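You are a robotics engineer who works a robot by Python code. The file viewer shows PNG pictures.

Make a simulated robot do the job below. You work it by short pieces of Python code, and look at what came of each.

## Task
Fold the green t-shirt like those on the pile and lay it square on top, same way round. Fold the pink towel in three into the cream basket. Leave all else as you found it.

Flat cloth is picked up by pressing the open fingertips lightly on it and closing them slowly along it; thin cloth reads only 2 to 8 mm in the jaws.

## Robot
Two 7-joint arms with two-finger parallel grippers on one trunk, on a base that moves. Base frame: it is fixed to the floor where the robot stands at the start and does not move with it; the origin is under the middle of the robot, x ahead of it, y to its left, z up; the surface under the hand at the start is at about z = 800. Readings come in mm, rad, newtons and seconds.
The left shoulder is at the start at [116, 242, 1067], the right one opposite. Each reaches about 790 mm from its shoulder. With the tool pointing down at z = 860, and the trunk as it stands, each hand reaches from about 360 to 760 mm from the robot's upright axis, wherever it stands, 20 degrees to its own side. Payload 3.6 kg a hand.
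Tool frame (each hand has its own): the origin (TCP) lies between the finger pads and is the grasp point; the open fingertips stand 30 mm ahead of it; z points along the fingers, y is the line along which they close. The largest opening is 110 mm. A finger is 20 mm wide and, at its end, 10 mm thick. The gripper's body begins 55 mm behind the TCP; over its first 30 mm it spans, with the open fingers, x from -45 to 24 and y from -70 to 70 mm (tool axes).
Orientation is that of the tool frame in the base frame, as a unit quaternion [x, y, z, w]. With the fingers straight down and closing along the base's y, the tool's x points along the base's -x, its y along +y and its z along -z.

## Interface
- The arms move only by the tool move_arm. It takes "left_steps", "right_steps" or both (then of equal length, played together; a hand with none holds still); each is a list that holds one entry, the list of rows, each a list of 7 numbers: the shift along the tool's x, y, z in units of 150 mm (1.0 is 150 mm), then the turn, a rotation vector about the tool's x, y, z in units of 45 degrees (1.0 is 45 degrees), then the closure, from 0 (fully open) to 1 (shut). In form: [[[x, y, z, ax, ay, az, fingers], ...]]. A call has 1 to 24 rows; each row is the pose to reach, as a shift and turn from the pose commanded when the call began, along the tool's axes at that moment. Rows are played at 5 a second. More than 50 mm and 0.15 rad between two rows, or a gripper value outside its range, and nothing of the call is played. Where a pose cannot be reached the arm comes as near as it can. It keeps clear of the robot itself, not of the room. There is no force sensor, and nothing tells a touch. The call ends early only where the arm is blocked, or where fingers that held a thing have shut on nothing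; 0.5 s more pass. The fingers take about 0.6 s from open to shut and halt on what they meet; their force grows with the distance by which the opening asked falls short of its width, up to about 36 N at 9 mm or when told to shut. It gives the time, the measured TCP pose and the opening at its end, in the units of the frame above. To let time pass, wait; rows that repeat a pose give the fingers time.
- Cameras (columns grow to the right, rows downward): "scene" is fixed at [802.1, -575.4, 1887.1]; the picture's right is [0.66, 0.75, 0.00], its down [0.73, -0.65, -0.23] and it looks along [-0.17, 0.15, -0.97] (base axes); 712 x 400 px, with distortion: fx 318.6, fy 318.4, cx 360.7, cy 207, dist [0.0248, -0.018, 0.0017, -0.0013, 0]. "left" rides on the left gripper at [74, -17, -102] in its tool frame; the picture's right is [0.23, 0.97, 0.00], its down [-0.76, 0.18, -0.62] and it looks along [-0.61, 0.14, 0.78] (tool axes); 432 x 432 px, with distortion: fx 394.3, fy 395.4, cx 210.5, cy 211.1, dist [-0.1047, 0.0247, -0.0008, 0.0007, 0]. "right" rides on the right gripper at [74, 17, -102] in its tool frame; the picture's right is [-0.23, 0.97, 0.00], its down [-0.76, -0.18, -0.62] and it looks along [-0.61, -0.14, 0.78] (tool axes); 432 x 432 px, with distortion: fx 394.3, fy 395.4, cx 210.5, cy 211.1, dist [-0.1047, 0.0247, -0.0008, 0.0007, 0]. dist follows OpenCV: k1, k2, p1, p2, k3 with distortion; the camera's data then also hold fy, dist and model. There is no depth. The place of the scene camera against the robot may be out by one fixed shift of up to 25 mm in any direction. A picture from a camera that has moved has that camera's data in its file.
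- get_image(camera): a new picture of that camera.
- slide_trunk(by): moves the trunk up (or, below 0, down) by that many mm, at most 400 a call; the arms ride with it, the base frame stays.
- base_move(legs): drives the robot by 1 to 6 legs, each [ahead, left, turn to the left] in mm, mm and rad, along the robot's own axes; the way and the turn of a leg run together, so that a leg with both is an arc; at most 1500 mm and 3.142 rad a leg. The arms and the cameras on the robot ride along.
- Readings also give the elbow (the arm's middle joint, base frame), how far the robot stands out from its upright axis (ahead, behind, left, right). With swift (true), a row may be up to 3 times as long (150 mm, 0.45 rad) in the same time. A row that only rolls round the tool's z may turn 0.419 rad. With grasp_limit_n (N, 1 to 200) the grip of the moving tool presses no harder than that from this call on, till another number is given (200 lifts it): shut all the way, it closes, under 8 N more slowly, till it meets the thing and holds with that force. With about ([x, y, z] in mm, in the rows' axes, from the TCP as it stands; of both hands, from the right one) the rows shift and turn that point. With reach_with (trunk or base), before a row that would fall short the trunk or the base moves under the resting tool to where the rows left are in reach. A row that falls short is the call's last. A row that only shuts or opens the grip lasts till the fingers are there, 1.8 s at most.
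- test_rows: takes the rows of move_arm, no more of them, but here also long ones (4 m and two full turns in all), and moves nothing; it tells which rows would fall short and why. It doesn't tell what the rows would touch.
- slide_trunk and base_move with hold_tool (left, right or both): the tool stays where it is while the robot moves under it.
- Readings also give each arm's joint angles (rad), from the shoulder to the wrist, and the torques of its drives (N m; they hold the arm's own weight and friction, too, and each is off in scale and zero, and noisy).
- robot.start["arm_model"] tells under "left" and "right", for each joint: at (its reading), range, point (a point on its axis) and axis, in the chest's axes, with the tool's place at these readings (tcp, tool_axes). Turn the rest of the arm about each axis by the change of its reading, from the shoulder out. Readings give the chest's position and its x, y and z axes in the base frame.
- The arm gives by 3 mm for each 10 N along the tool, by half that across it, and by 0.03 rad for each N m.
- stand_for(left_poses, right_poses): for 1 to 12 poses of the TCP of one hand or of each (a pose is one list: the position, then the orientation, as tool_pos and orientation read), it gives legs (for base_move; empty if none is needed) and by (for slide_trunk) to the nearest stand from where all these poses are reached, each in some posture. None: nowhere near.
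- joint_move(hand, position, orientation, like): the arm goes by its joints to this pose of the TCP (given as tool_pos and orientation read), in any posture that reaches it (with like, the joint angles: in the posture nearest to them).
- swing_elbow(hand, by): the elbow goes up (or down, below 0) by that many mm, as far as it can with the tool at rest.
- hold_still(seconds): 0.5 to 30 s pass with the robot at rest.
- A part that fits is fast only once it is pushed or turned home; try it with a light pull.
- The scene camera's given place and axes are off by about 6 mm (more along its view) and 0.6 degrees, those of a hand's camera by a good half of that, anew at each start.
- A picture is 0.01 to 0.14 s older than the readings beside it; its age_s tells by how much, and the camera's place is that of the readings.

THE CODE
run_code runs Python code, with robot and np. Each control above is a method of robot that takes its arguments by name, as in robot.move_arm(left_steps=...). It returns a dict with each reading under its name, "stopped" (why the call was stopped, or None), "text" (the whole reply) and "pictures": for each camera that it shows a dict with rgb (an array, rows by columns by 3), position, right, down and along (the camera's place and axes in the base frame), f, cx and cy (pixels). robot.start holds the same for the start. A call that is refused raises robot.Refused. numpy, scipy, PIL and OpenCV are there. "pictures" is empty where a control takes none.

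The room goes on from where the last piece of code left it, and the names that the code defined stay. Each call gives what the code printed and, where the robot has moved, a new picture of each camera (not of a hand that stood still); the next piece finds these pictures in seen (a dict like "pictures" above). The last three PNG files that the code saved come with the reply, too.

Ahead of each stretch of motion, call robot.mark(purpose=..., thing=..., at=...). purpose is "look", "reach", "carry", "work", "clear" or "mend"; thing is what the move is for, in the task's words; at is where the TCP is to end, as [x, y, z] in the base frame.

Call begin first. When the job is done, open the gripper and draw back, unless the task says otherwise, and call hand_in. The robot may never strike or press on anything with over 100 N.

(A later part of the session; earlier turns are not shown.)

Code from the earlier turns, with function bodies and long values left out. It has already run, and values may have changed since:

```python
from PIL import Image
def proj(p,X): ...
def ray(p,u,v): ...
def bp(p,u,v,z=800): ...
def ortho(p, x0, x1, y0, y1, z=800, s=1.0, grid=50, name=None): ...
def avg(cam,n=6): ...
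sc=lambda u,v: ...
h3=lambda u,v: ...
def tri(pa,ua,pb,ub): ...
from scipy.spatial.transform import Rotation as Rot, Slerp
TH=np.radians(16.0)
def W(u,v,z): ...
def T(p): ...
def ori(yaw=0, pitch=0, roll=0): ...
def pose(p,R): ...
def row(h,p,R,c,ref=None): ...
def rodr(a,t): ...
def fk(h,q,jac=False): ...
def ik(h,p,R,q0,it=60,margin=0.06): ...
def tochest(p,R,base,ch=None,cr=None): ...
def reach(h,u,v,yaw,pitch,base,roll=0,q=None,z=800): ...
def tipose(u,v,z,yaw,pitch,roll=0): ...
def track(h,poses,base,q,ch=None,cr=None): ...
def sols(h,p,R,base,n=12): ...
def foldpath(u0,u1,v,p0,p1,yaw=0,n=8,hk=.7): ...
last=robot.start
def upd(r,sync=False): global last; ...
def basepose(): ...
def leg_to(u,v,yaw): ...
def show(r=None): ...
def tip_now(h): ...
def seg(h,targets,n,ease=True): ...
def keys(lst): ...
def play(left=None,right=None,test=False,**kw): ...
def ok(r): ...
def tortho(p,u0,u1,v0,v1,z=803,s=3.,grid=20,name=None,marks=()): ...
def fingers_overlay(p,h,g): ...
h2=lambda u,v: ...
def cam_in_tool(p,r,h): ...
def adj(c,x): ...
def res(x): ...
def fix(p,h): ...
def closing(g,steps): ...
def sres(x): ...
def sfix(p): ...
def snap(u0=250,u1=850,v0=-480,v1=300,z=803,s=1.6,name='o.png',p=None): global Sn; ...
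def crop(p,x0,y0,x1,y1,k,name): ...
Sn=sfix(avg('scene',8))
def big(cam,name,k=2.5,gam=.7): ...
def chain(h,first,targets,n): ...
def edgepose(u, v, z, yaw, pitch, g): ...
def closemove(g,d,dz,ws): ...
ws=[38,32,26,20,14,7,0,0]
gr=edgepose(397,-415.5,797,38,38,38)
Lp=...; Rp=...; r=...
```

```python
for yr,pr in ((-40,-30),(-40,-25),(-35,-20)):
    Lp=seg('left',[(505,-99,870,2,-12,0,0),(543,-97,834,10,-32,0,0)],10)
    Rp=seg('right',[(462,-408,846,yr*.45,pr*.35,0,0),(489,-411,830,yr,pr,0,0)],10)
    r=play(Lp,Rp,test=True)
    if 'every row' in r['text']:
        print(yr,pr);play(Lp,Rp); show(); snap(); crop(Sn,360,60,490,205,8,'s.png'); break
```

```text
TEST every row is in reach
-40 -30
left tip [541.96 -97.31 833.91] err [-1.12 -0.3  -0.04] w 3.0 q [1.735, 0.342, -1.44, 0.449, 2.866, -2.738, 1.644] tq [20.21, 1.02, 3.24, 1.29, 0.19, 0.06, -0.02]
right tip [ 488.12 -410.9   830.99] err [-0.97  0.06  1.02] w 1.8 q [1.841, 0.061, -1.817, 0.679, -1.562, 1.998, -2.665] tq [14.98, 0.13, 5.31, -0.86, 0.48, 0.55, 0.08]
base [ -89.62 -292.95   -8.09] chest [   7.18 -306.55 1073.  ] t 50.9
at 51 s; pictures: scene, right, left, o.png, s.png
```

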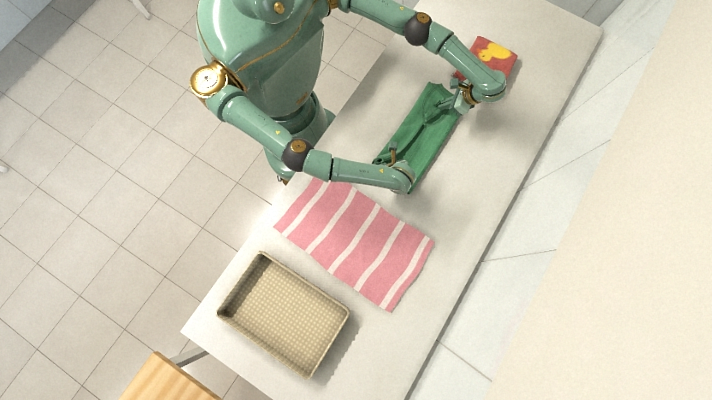

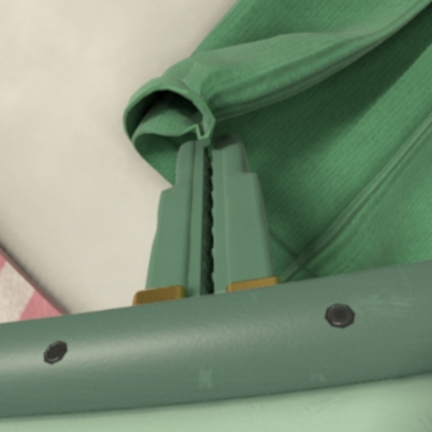

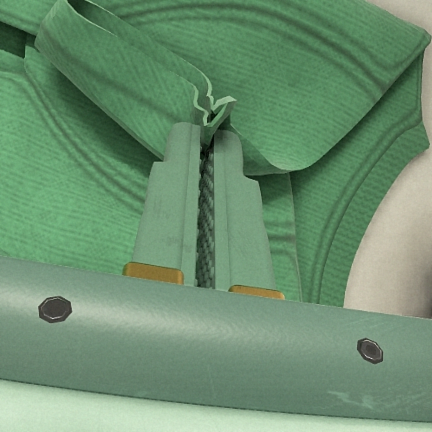

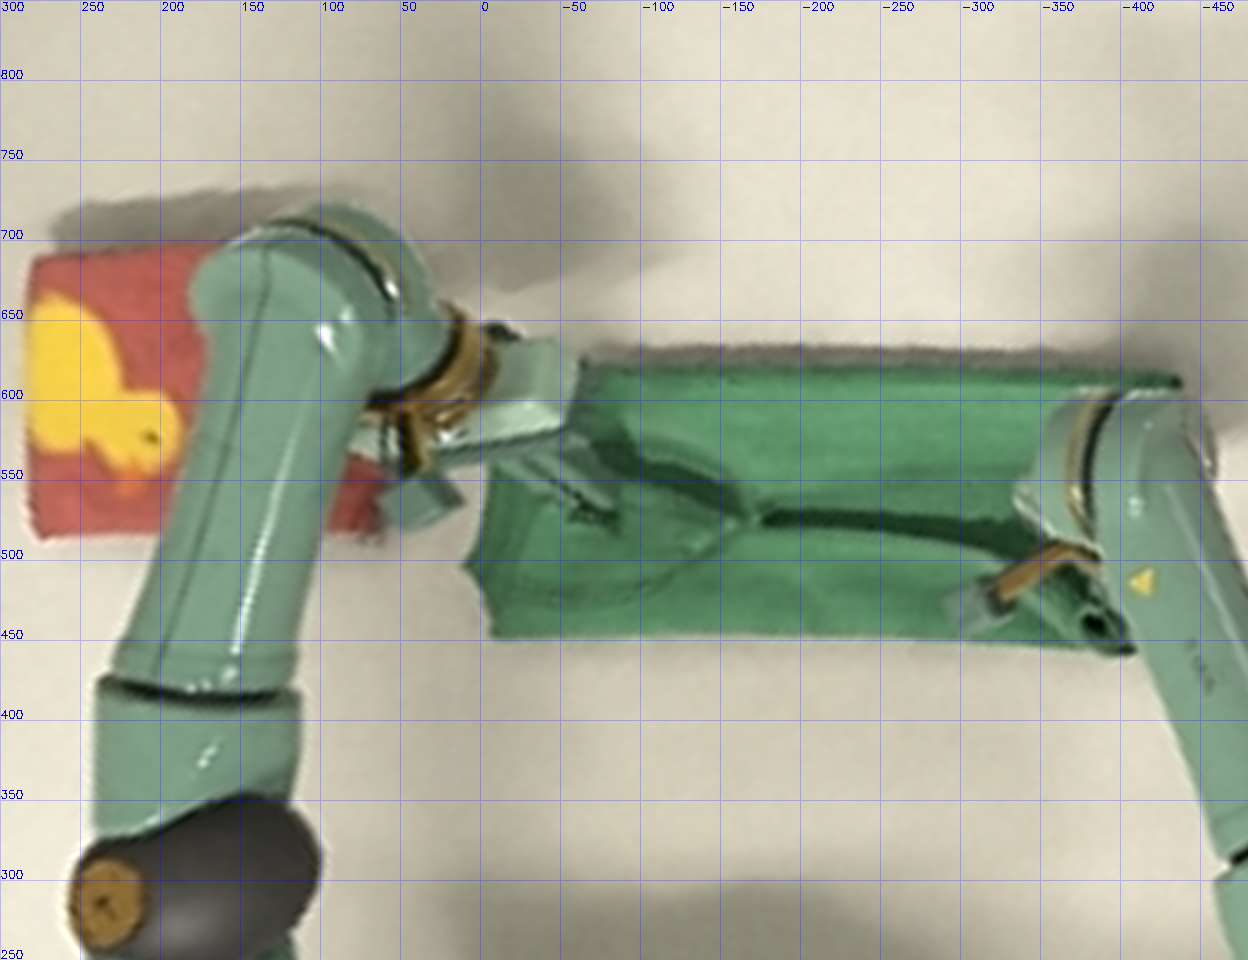

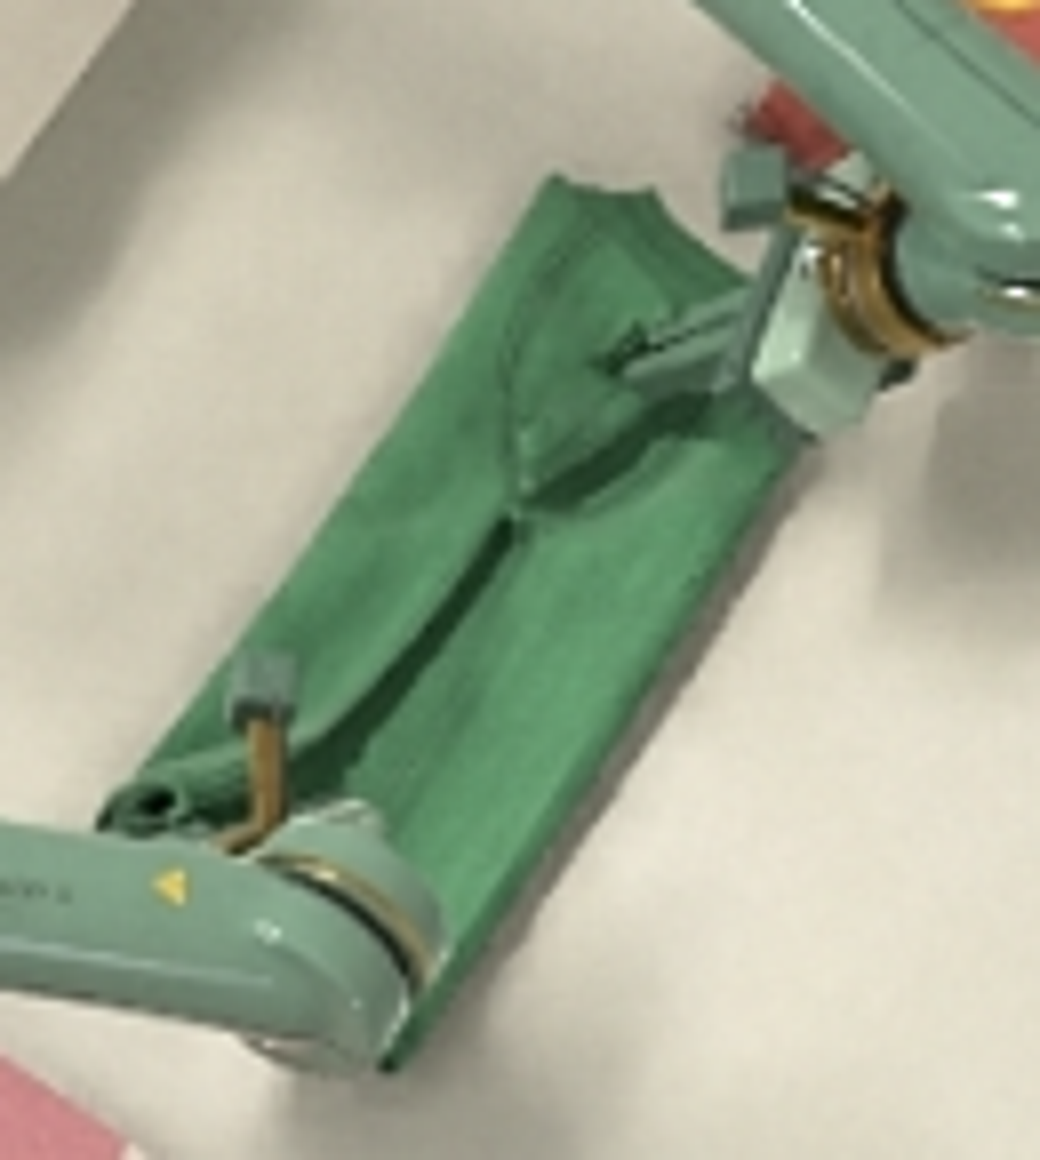

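```python
Lp=keys([(546,-97,832,10,-31,0,0),(549,-97,830,10,-30,0,0),(550,-97,830,10,-30,0,18),(553,-97,832,10,-29,0,38)])
Rp=keys([(495,-415,827,-40,-29,0,0),(501,-419,824,-40,-28,0,0),(502,-419,824,-40,-28,0,18),(504,-421,827,-40,-27,0,38)])
Lp=chain('left',Lp,[(580,-95,850,8,-16,0,40),(575,-80,905,0,0,0,40)],7)
Rp=chain('right',Rp,[(525,-440,850,-35,-15,0,40),(500,-470,905,-25,0,0,40)],7)
r=play(Lp,Rp,test=True)
if 'every row' in r['text']:
    robot.mark(purpose='clear',thing='green t-shirt',at=list(W(575,-80,935)))
    play(Lp,Rp); show(); snap(); crop(Sn,360,60,490,205,8,'s.png')
```

```text
TEST every row is in reach
left tip [574.05 -80.57 905.5 ] err [-0.94 -0.45  0.5 ] w 41.1 q [1.752, 0.703, -1.213, 1.274, 2.269, -2.318, 1.529] tq [17.64, 0.07, 6.87, 1.34, 0.04, -0.07, -0.07]
right tip [ 499.25 -470.05  905.5 ] err [-0.87 -0.19  0.5 ] w 40.8 q [2.135, 0.3, -1.861, 1.286, -1.785, 1.754, -2.459] tq [12.91, -0.11, 7.2, -1.78, 0.12, 0.24, 0.07]
base [ -89.62 -292.95   -8.09] chest [   7.15 -306.65 1072.8 ] t 53.8
at 54 s; pictures: scene, right, left, o.png, s.png
```

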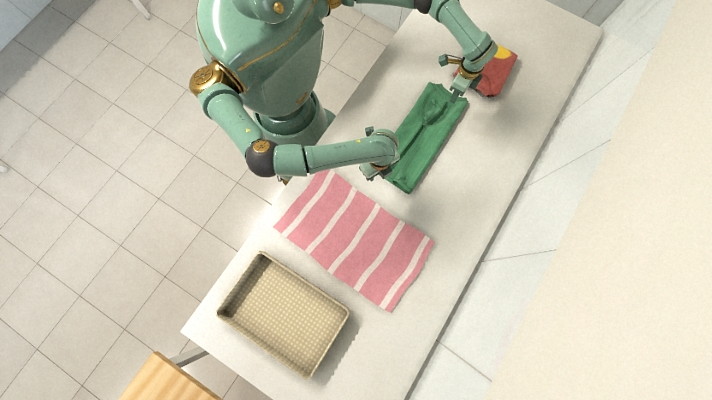

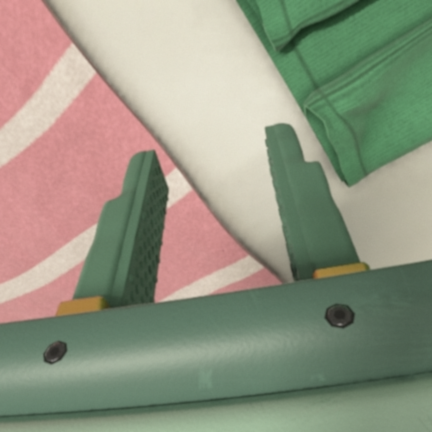

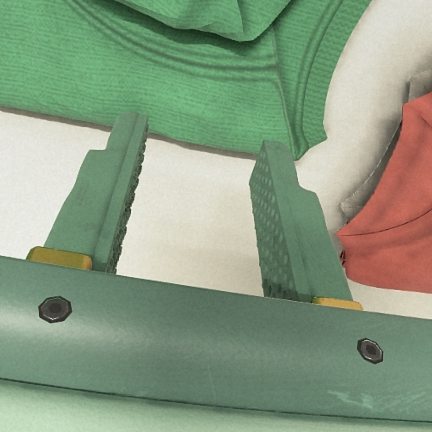

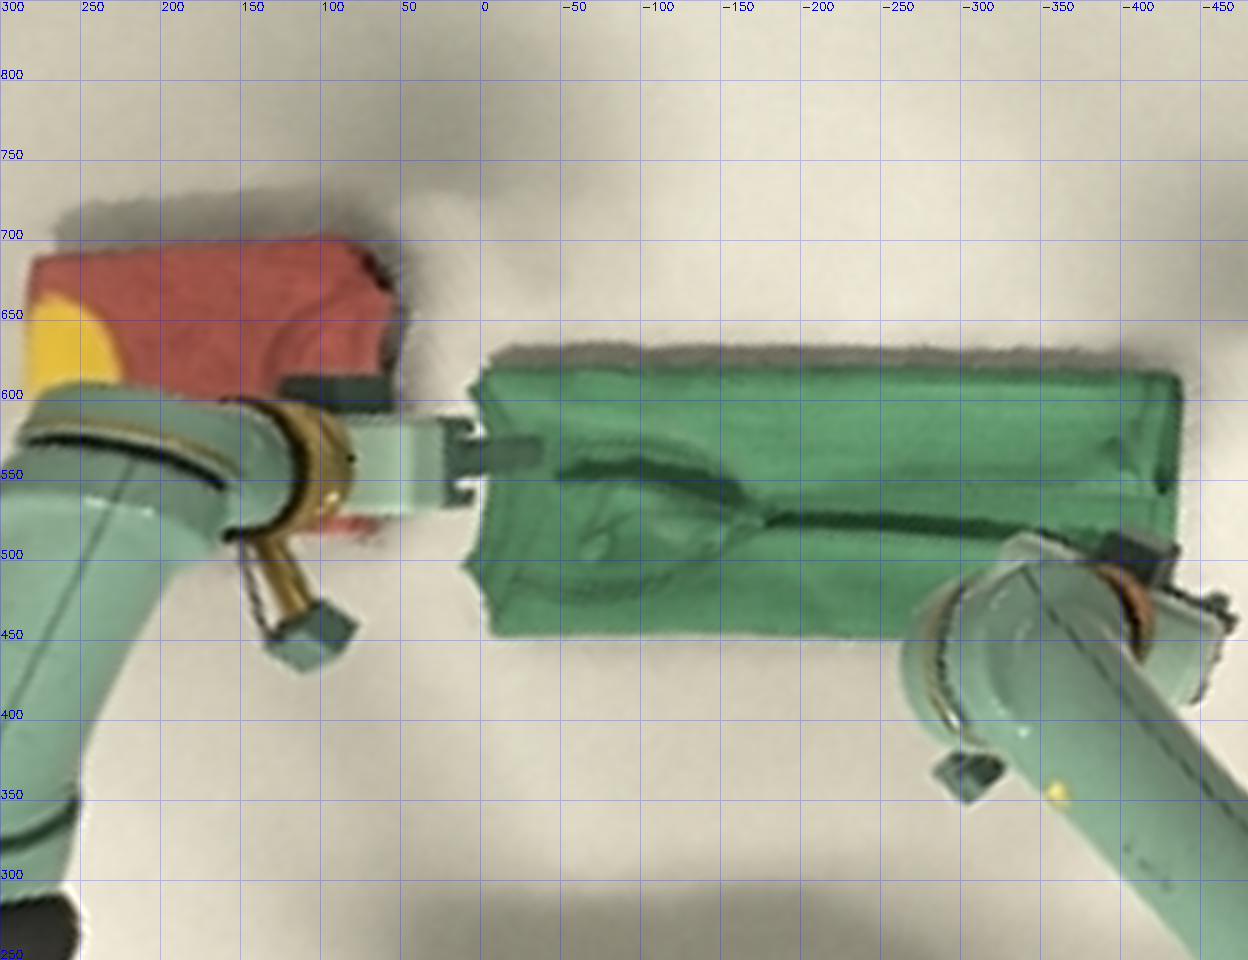

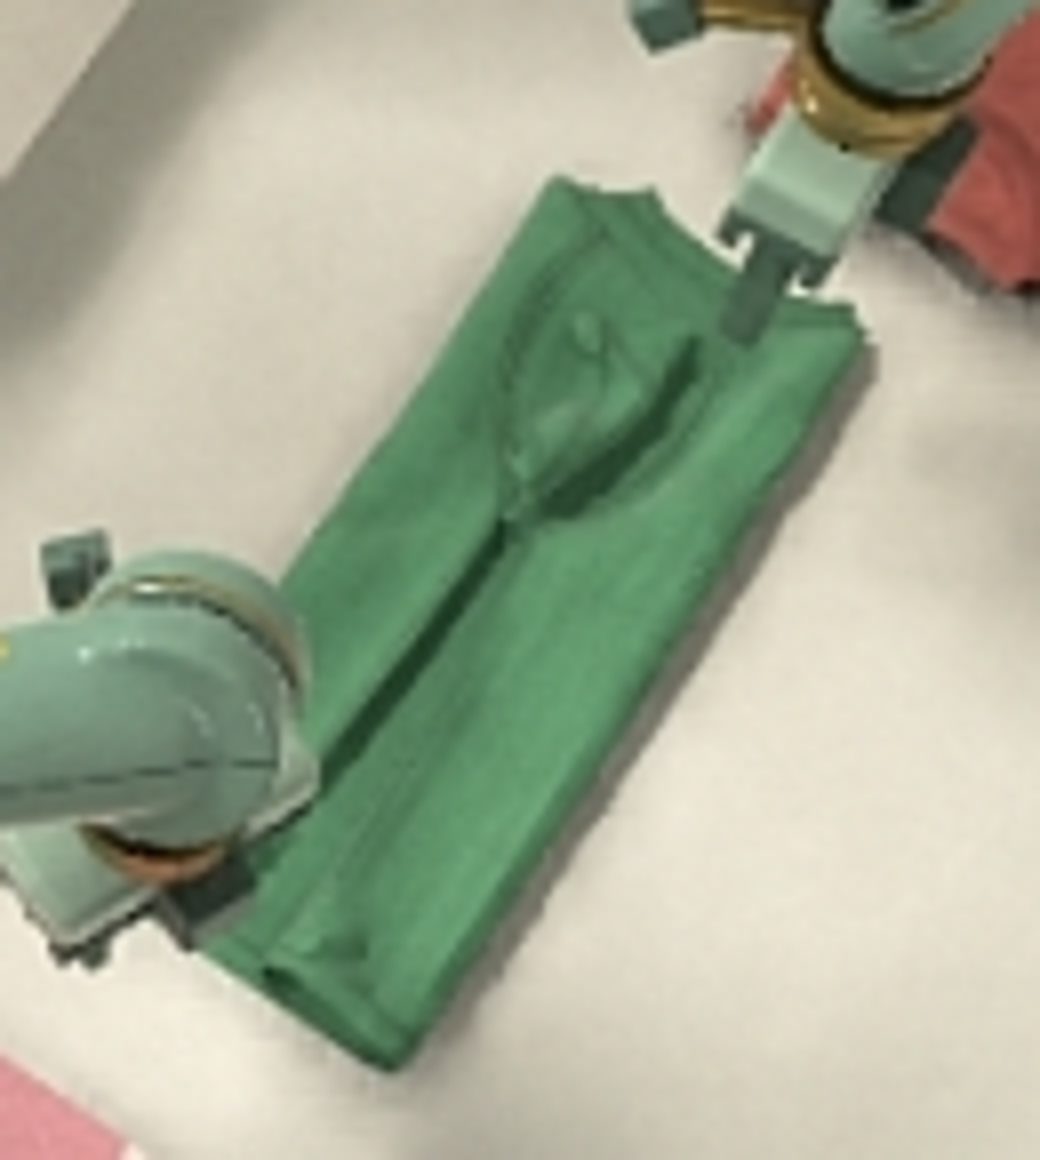

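```python
robot.mark(purpose='work',thing='green t-shirt (smooth near sleeve)',at=list(W(605,-100,855)))
Lp=seg('left',[(510,-95,885,0,8,0,24),(474,-102,850,0,16,0,16),(477,-102,827,0,18,0,16)],8)
Lp=chain('left',Lp,[(497,-102,821,0,18,0,16),(540,-102,819,0,18,0,16),(580,-102,820,0,16,0,16),(612,-101,828,0,12,0,16),(625,-90,880,0,6,0,30)],13)
r=play(Lp,test=True)
if 'every row' in r['text']:
    play(Lp); show(); snap(); crop(Sn,360,60,490,205,8,'s.png')
```

```text
TEST every row is in reach
left tip [623.94 -90.17 880.47] err [-1.08 -0.21  0.46] w 30.9 q [1.684, 0.59, -1.133, 1.1, 1.972, -2.147, 1.314] tq [18.55, 0.54, 6.4, 2.51, -0.18, 0.04, -0.04]
right tip [ 499.1  -469.78  905.2 ] err [-0.91  0.03  0.2 ] w 40.8 q [2.131, 0.297, -1.862, 1.281, -1.785, 1.754, -2.463] tq [13.84, 0.48, 7.5, -2.07, -0.01, 0.13, 0.06]
base [ -89.62 -292.95   -8.09] chest [   6.84 -306.66 1073.3 ] t 58.5
at 59 s; pictures: scene, left, o.png, s.png
```

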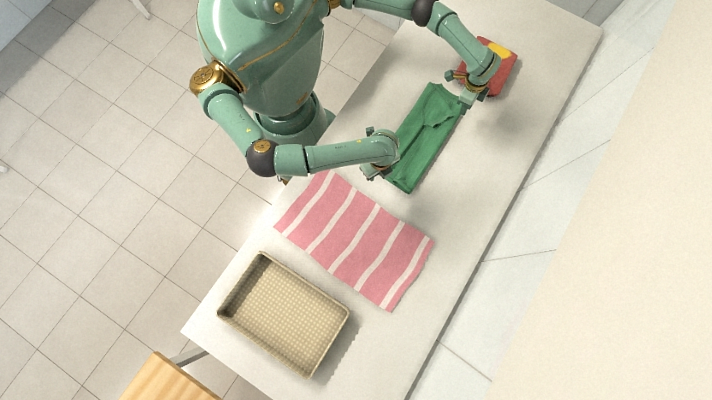

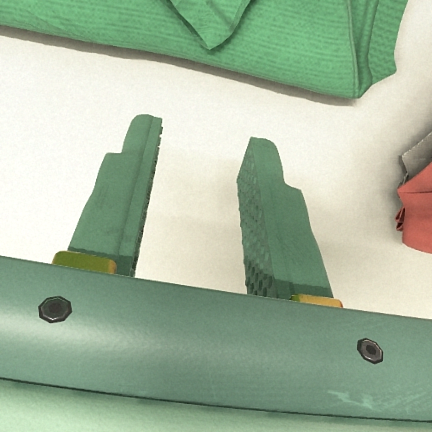

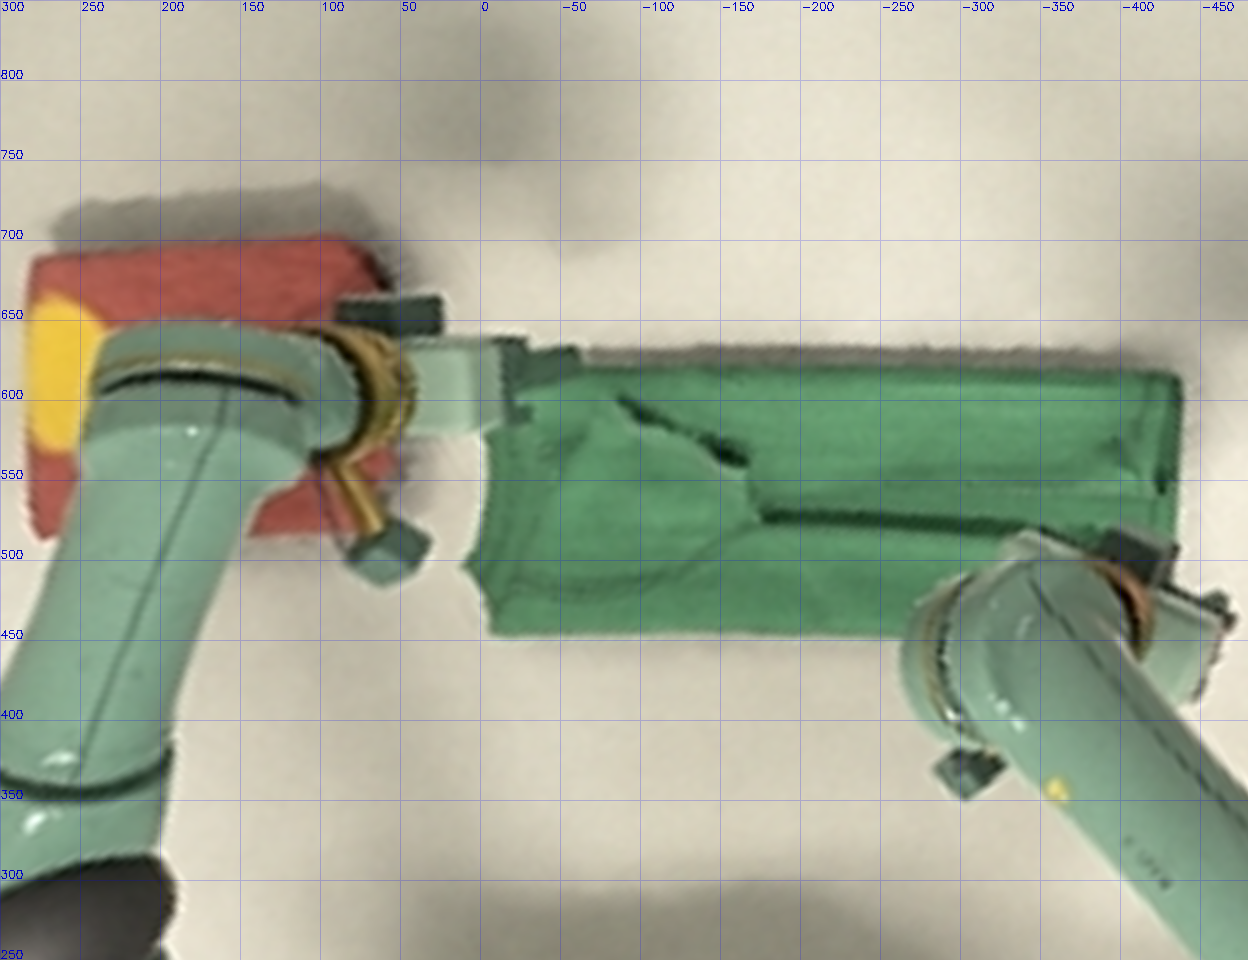

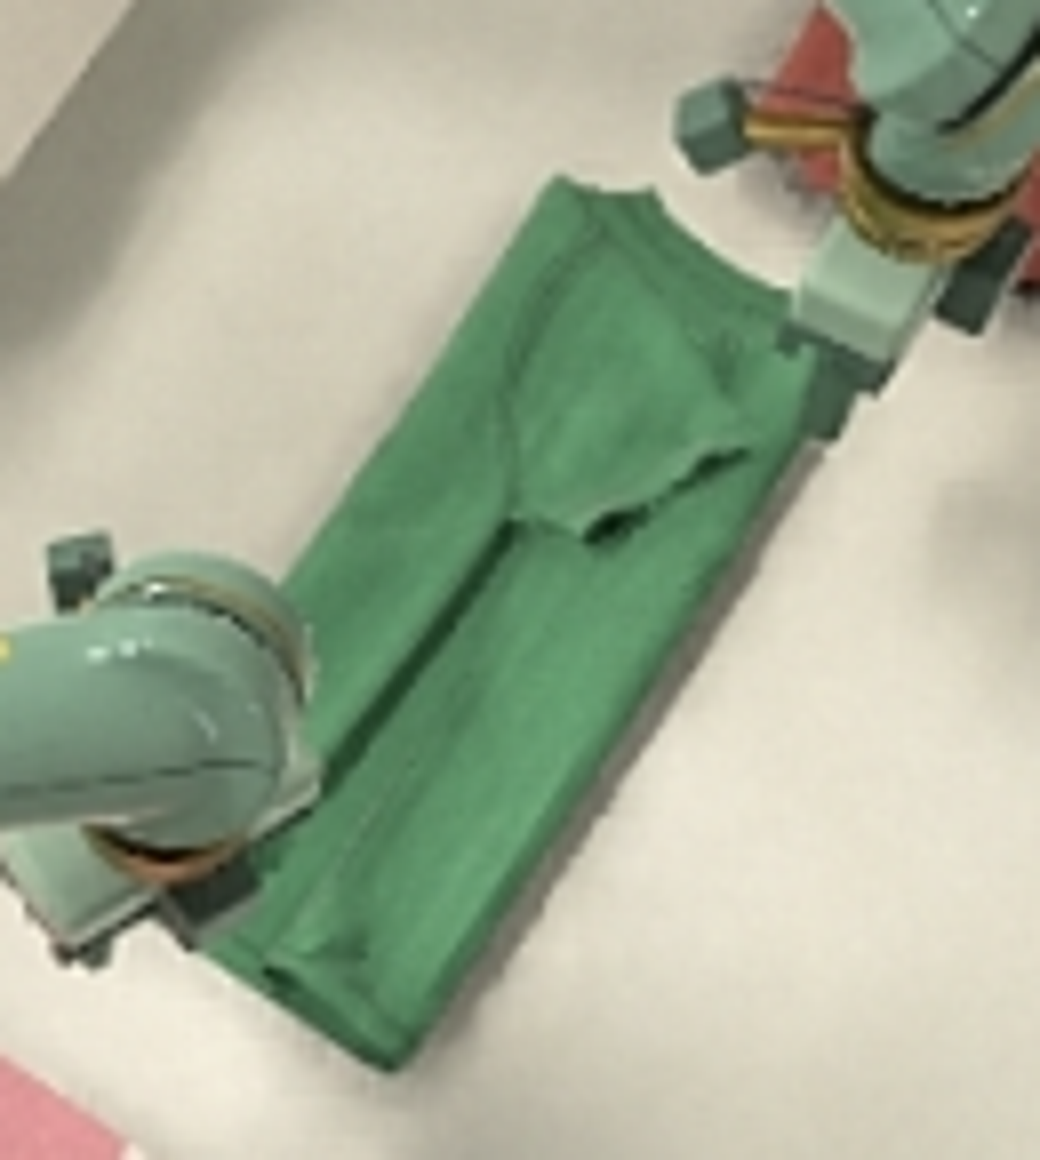

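```python
def relbase(ps,base):
    """poses as they'd be felt from 'base', expressed at the present base (for test_rows)"""
    x,y,a=last['robot x, y, heading']; Rn=Rot.from_euler('z',a); Rb=Rot.from_euler('z',TH+np.radians(base[2]))
    D=Rn*Rb.inv(); o=W(base[0],base[1],0)
    return [(D.apply(p-o)+np.array([x,y,0]),D*R,g) for p,R,g in ps]
def testat(base,L,R): 
    print(base,end=' '); return play(relbase(keys(L),base) if L else None,relbase(keys(R),base) if R else None,test=True)
for b in [(-20,-320,-15),(0,-300,-15),(-10,-300,-22)]:
    testat(b,[(598,-412,870,0,-5,0,40),(598,-412,805,0,-5,0,40),(598,-330,935,0,-5,0,0)],[(466,-412,870,0,16,0,40),(466,-412,805,0,16,0,40),(466,-330,935,0,16,0,0)])
    b2=(b[0],b[1]+170,b[2])
    for ro in (-30,-20):
        testat(b2,[(598,-160,935,0,-5,0,0),(600,-45,835,0,-5,ro,0)],[(466,-160,935,0,16,0,0),(468,-45,835,0,16,ro,0)])
r6=fix(avg('right',2),'right'); tortho(r6,470,660,-500,-330,z=810,s=4,name='r.png');
```

```text
(-20, -320, -15) TEST every row is in reach
(-20, -150, -15) TEST right hand would fall short: row 2 (row 2: joint 2 at its end (1 is at the shoulder); short by 93.0 mm and 0.297 rad; no clear posture reaches the last pose from here; it does with the base 0.0 mm ahead and 200.0 to the left; with reach_with the robot looks for a place from which the rows are in reach)
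(-20, -150, -15) TEST right hand would fall short: row 2 (row 2: joint 2 at its end (1 is at the shoulder); short by 77.0 mm and 0.175 rad; no clear posture reaches the last pose from here; it does with the base 0.0 mm ahead and 100.0 to the left; it does with the tool turned by [0.471, 0.192, 0.14] rad about the base axes; with reach_with the robot looks for a place from which the rows are in reach)
(0, -300, -15) TEST every row is in reach
(0, -130, -15) TEST right hand would fall short: row 2 (row 2: joint 2 at its end (1 is at the shoulder); short by 74.0 mm and 0.244 rad; no clear posture reaches the last pose from here; it does with the base 0.0 mm ahead and 100.0 to the left; with reach_with the robot looks for a place from which the rows are in reach)
(0, -130, -15) TEST right hand would fall short: row 2 (row 2: joint 2 at its end (1 is at the shoulder); short by 57.0 mm and 0.122 rad; no clear posture reaches the last pose from here; it does with the base 0.0 mm ahead and 100.0 to the left; it does with the tool turned by [0.471, 0.192, 0.14] rad about the base axes; with reach_with the robot looks for a place from which the rows are in reach)
(-10, -300, -22) TEST every row is in reach
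(-10, -130, -22) TEST right hand would fall short: row 2 (row 2: joint 2 at its end (1 is at the shoulder); short by 112.0 mm and 0.349 rad; no clear posture reaches the last pose from here; it does with the base 0.0 mm ahead and 200.0 to the left; with reach_with the robot looks for a place from which the rows are in reach)
(-10, -130, -22) TEST right hand would fall short: row 2 (row 2: joint 2 at its end (1 is at the shoulder); short by 98.0 mm and 0.209 rad; no clear posture reaches the last pose from here; it does with the base 0.0 mm ahead and 200.0 to the left; with reach_with the robot looks for a place from which the rows are in reach)
at 59 s; pictures: scene, r.png
```

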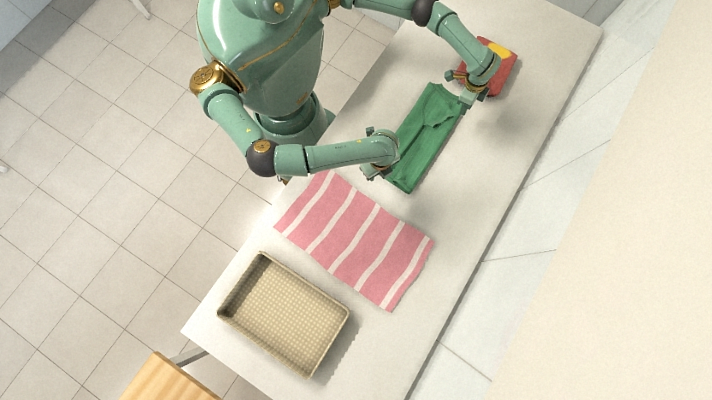

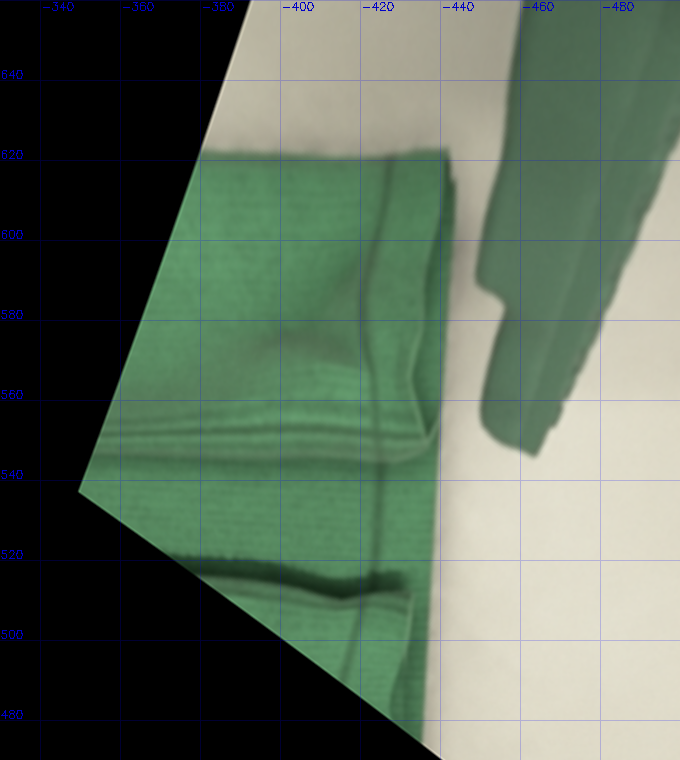

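```python
qL=np.array(last['left_joint angles']);qR=np.array(last['right_joint angles'])
def span(h,u,z,yaw,pitch,roll,base,q,v0):
    q,n=ik(h,*tochest(*tipose(u,v0,z,yaw,pitch,roll),base),q,it=200,margin=.1)
    if n>1: return None
    out=[]
    for d in (-20,20):
        qq=q.copy();v=v0
        while abs(v)<800:
            qq,n=ik(h,*tochest(*tipose(u,v+d,z,yaw,pitch,roll),base),qq,it=40,margin=.1)
            if n>1: break
            v+=d
        out.append(v)
    return out
for bu in (-20,20):
  for yaw in (-15,-5,5,15):
    s='%d %d '%(bu,yaw)
    for z,ro in ((810,0),(935,0),(835,-28),(860,30),(1070,0)):
        a=span('left',598,z,0,-5,ro,(bu,0,yaw),qL,200);b=span('right',466,z,0,16,ro,(bu,0,yaw),qR,-200)
        s+=' | z%d r%d %s %s'%(z,ro,a,b)
    print(s)
```

```text
-20 -15  | z810 r0 [-180, 580] [-460, 60] | z935 r0 [-160, 580] [-400, 40] | z835 r-28 [-280, 480] [-620, -60] | z860 r30 [-80, 700] [-260, 160] | z1070 r0 None [-280, 40]
-20 -5  | z810 r0 [-100, 560] [-420, 120] | z935 r0 [-80, 560] [-380, 120] | z835 r-28 [-200, 460] [-560, 20] | z860 r30 [20, 680] [-260, 240] | z1070 r0 None [-300, 120]
-20 5  | z810 r0 [0, 520] [-460, 200] | z935 r0 [20, 500] [-320, 200] | z835 r-28 [-100, 420] [-420, 80] | z860 r30 [120, 620] [-260, 300] | z1070 r0 None [-260, 180]
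-20 15  | z810 r0 [140, 400] None | z935 r0 [160, 380] None | z835 r-28 [40, 300] [-220, 160] | z860 r30 None [-220, -180] | z1070 r0 None [-220, 240]
20 -15  | z810 r0 [-220, 620] [-460, 60] | z935 r0 [-200, 620] [-400, 60] | z835 r-28 [-320, 520] [-620, -60] | z860 r30 [-100, 740] [-280, 160] | z1070 r0 None [-300, 60]
20 -5  | z810 r0 [-140, 620] [-420, 120] | z935 r0 [-120, 600] [-360, 120] | z835 r-28 [-240, 520] [-520, 20] | z860 r30 [-20, 720] [-280, 240] | z1070 r0 None [-300, 120]
20 5  | z810 r0 [-40, 580] None | z935 r0 [-40, 580] None | z835 r-28 [-140, 480] [-240, 80] | z860 r30 [60, 700] None | z1070 r0 None [-280, 180]
20 15  | z810 r0 [60, 520] None | z935 r0 [80, 500] None | z835 r-28 [-40, 420] None | z860 r30 [160, 640] None | z1070 r0 None [-220, 260]
at 59 s; pictures: none, as the robot has not moved
```

```python
robot.mark(purpose='reach',thing='green t-shirt (hem corners)',at=list(W(598,-412,835)))
upd(robot.base_move(legs=[leg_to(3,-308,-6)]),True); show()
Lp=seg('left',[(640,-300,905,0,0,0,40),(594,-410,868,0,-5,0,42)],12)
Rp=seg('right',[(500,-440,900,-12,10,0,42),(455,-405,868,0,16,0,42)],12)
def mind(Lp,Rp): print('min tip gap',min(np.linalg.norm(a[0]-b[0]) for a,b in zip(Lp,Rp)),[round(np.linalg.norm(a[0]-b[0])) for a,b in zip(Lp,Rp)])
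mind(Lp,Rp)
r=play(Lp,Rp,test=True)
```

```text
left tip [710.25 -80.37 880.77] err [0. 0. 0.] w 30.9 q [1.684, 0.588, -1.133, 1.096, 1.97, -2.147, 1.311] tq [18.26, 1.2, 6.46, 2.53, -0.16, 0.01, -0.03]
right tip [ 598.33 -464.01  905.4 ] err [0. 0. 0.] w 40.8 q [2.131, 0.297, -1.862, 1.281, -1.785, 1.754, -2.463] tq [13.24, 0.46, 7.65, -1.58, 0.04, -0.02, 0.05]
base [   3.25 -308.65   -6.03] chest [ 100.64 -318.37 1073.3 ] t 61.0
min tip gap 149.97082941137026 [382, 359, 332, 302, 271, 241, 214, 191, 172, 159, 152, 150]
TEST every row is in reach
at 61 s; pictures: scene, right, left
```

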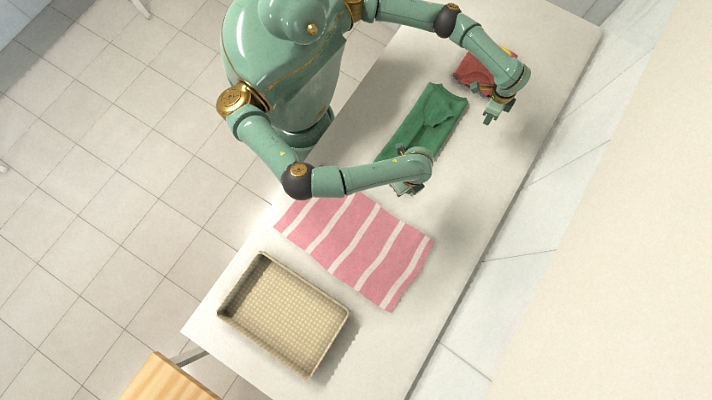

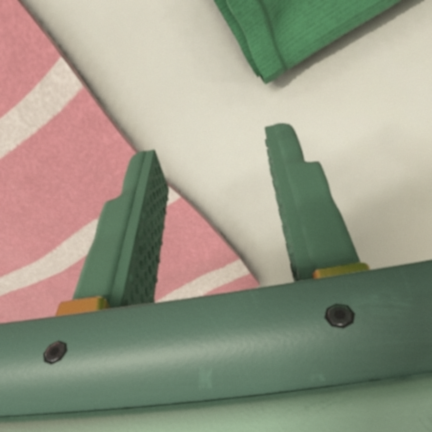

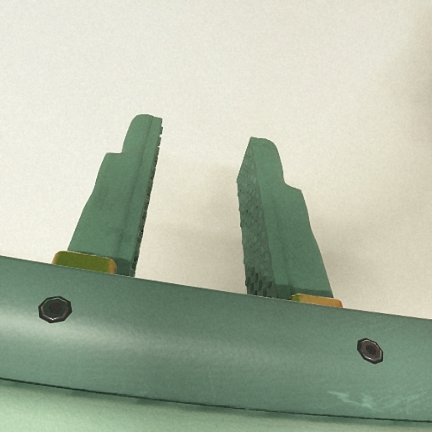

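```python
play(Lp,Rp); show()
l7=fix(avg('left',2),'left');r7=fix(avg('right',2),'right')
a=tortho(l7,520,680,-490,-330,z=810,s=4);b=tortho(r7,400,560,-490,-330,z=810,s=4)
Image.fromarray(np.hstack([a,b])).save('h.png'); snap();
```

```text
left tip [ 593.88 -409.88  867.71] err [-0.19  0.12 -0.29] w 40.8 q [1.78, -0.122, -1.344, 0.831, 2.199, -2.169, 1.806] tq [18.28, -0.12, 5.8, 2.07, -0.05, 0.1, -0.12]
right tip [ 455.04 -404.79  868.1 ] err [-0.08  0.31  0.06] w 40.8 q [2.173, 0.386, -1.855, 2.149, -2.136, 1.546, -1.927] tq [9.72, 0.8, 7.61, -1.4, -0.1, -0.04, -0.01]
base [   3.25 -308.65   -6.03] chest [ 100.7  -318.18 1072.9 ] t 64.0
at 64 s; pictures: scene, right, left, h.png, o.png
```

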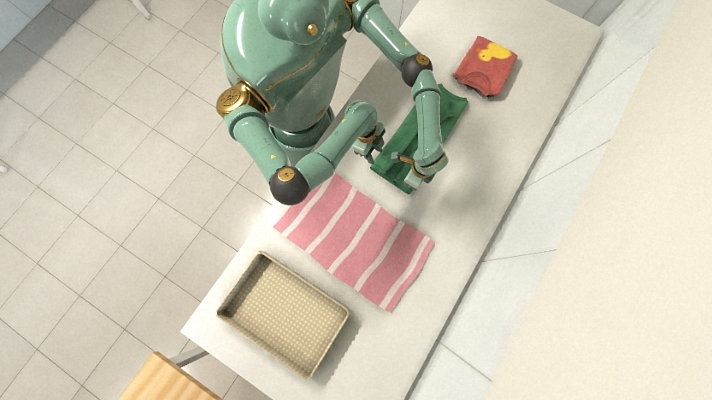

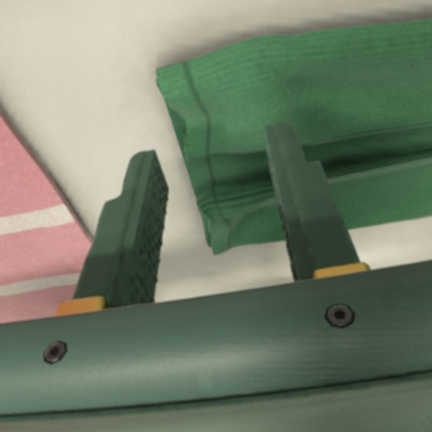

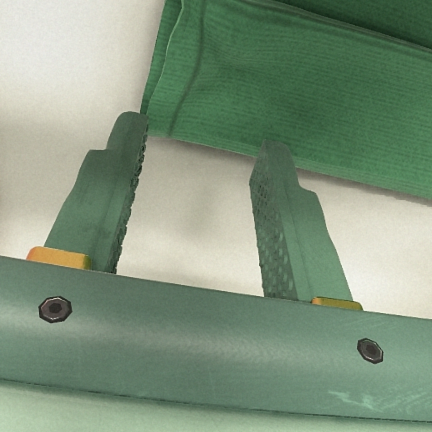

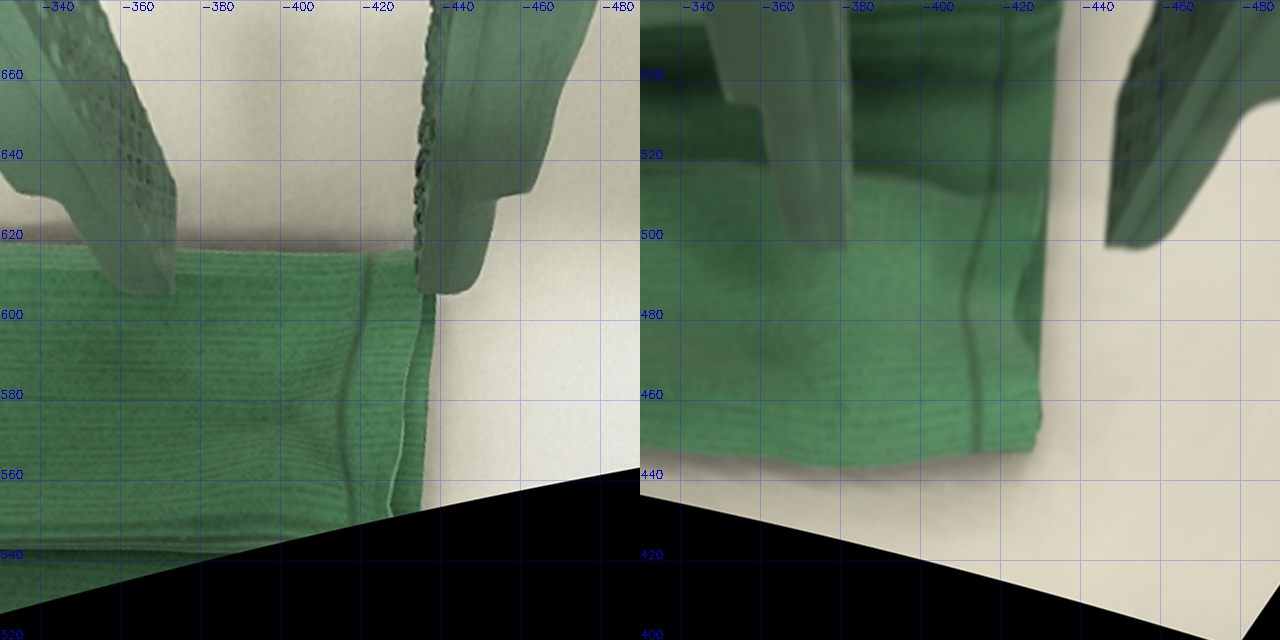

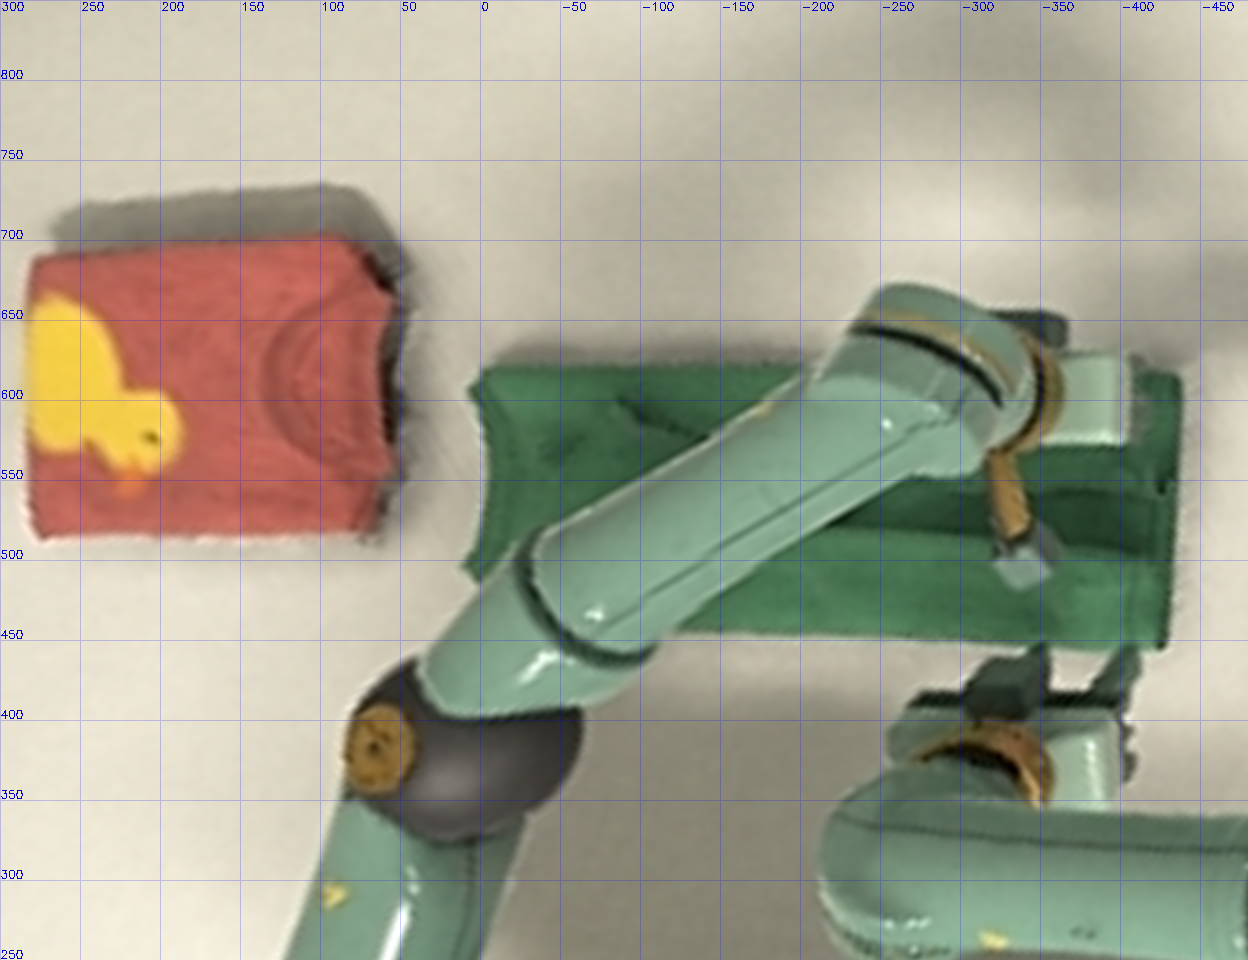

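```python
show()
robot.mark(purpose='reach',thing='green t-shirt (hem corners)',at=list(W(596,-410,834)))
gl=[596,-410,803,0,-5,0,44]; gr=[469,-402,803,0,16,0,44]
play(seg('left',[gl],6),seg('right',[gr],6)); show()
```

```text
left tip [ 593.88 -409.88  867.71] err [-0.19  0.12 -0.29] w 40.8 q [1.78, -0.122, -1.344, 0.831, 2.199, -2.169, 1.806] tq [18.28, -0.12, 5.8, 2.07, -0.05, 0.1, -0.12]
right tip [ 455.04 -404.79  868.1 ] err [-0.08  0.31  0.06] w 40.8 q [2.173, 0.386, -1.855, 2.149, -2.136, 1.546, -1.927] tq [9.72, 0.8, 7.61, -1.4, -0.1, -0.04, -0.01]
base [   3.25 -308.65   -6.03] chest [ 100.7  -318.18 1072.9 ] t 64.0
left tip [ 595.25 -409.7   805.1 ] err [-0.87  0.37  2.11] w 43.8 q [1.665, -0.129, -1.36, 0.803, 2.035, -2.037, 1.698] tq [15.51, -1.21, 4.3, 1.57, -0.18, 0.13, -0.11]
right tip [ 468.73 -402.23  804.48] err [-0.32 -0.08  1.46] w 43.8 q [2.046, 0.34, -1.955, 2.073, -2.269, 1.457, -1.871] tq [10.16, 0.45, 6.66, -0.23, -0.12, -0.03, 0.06]
base [   3.25 -308.65   -6.03] chest [  99.81 -318.03 1073.2 ] t 65.8
at 66 s; pictures: scene, right, left
```

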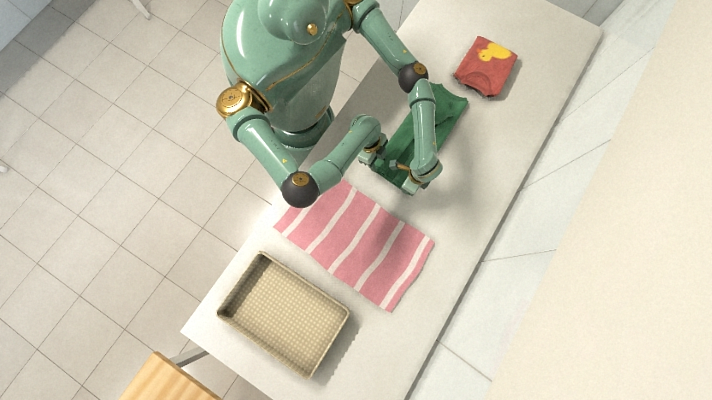

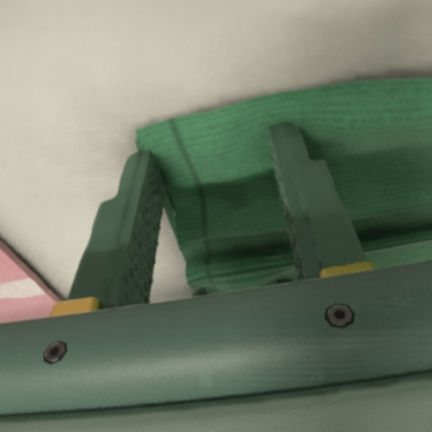

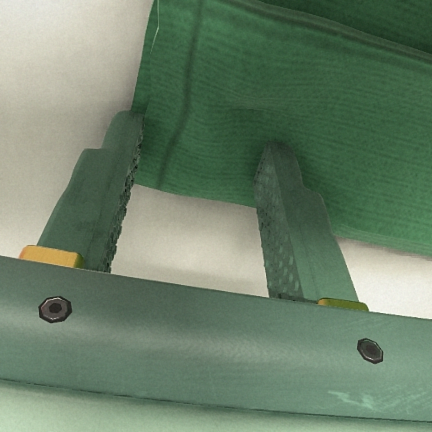

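```python
ws=[44,38,32,26,20,13,0,0]
play(closemove(gl,(0,17),-2,ws),closemove(gr,(0,17),-2.5,ws)); show(); snap();
```

```text
left tip [ 594.31 -394.86  805.12] err [-1.66 -1.63  4.11] w 6.6 q [1.655, -0.063, -1.358, 0.894, 2.053, -2.047, 1.721] tq [14.21, 0.19, 3.31, 0.9, -0.43, -0.45, -0.1]
right tip [ 468.48 -385.43  803.5 ] err [-0.65 -0.45  2.96] w 4.8 q [2.035, 0.291, -1.941, 2.044, -2.265, 1.463, -1.852] tq [7.82, 0.09, 5.63, 0.04, 0.06, -0.34, 0.13]
base [   3.25 -308.65   -6.03] chest [  99.31 -318.3  1073.  ] t 67.8
at 68 s; pictures: scene, right, left, o.png
```

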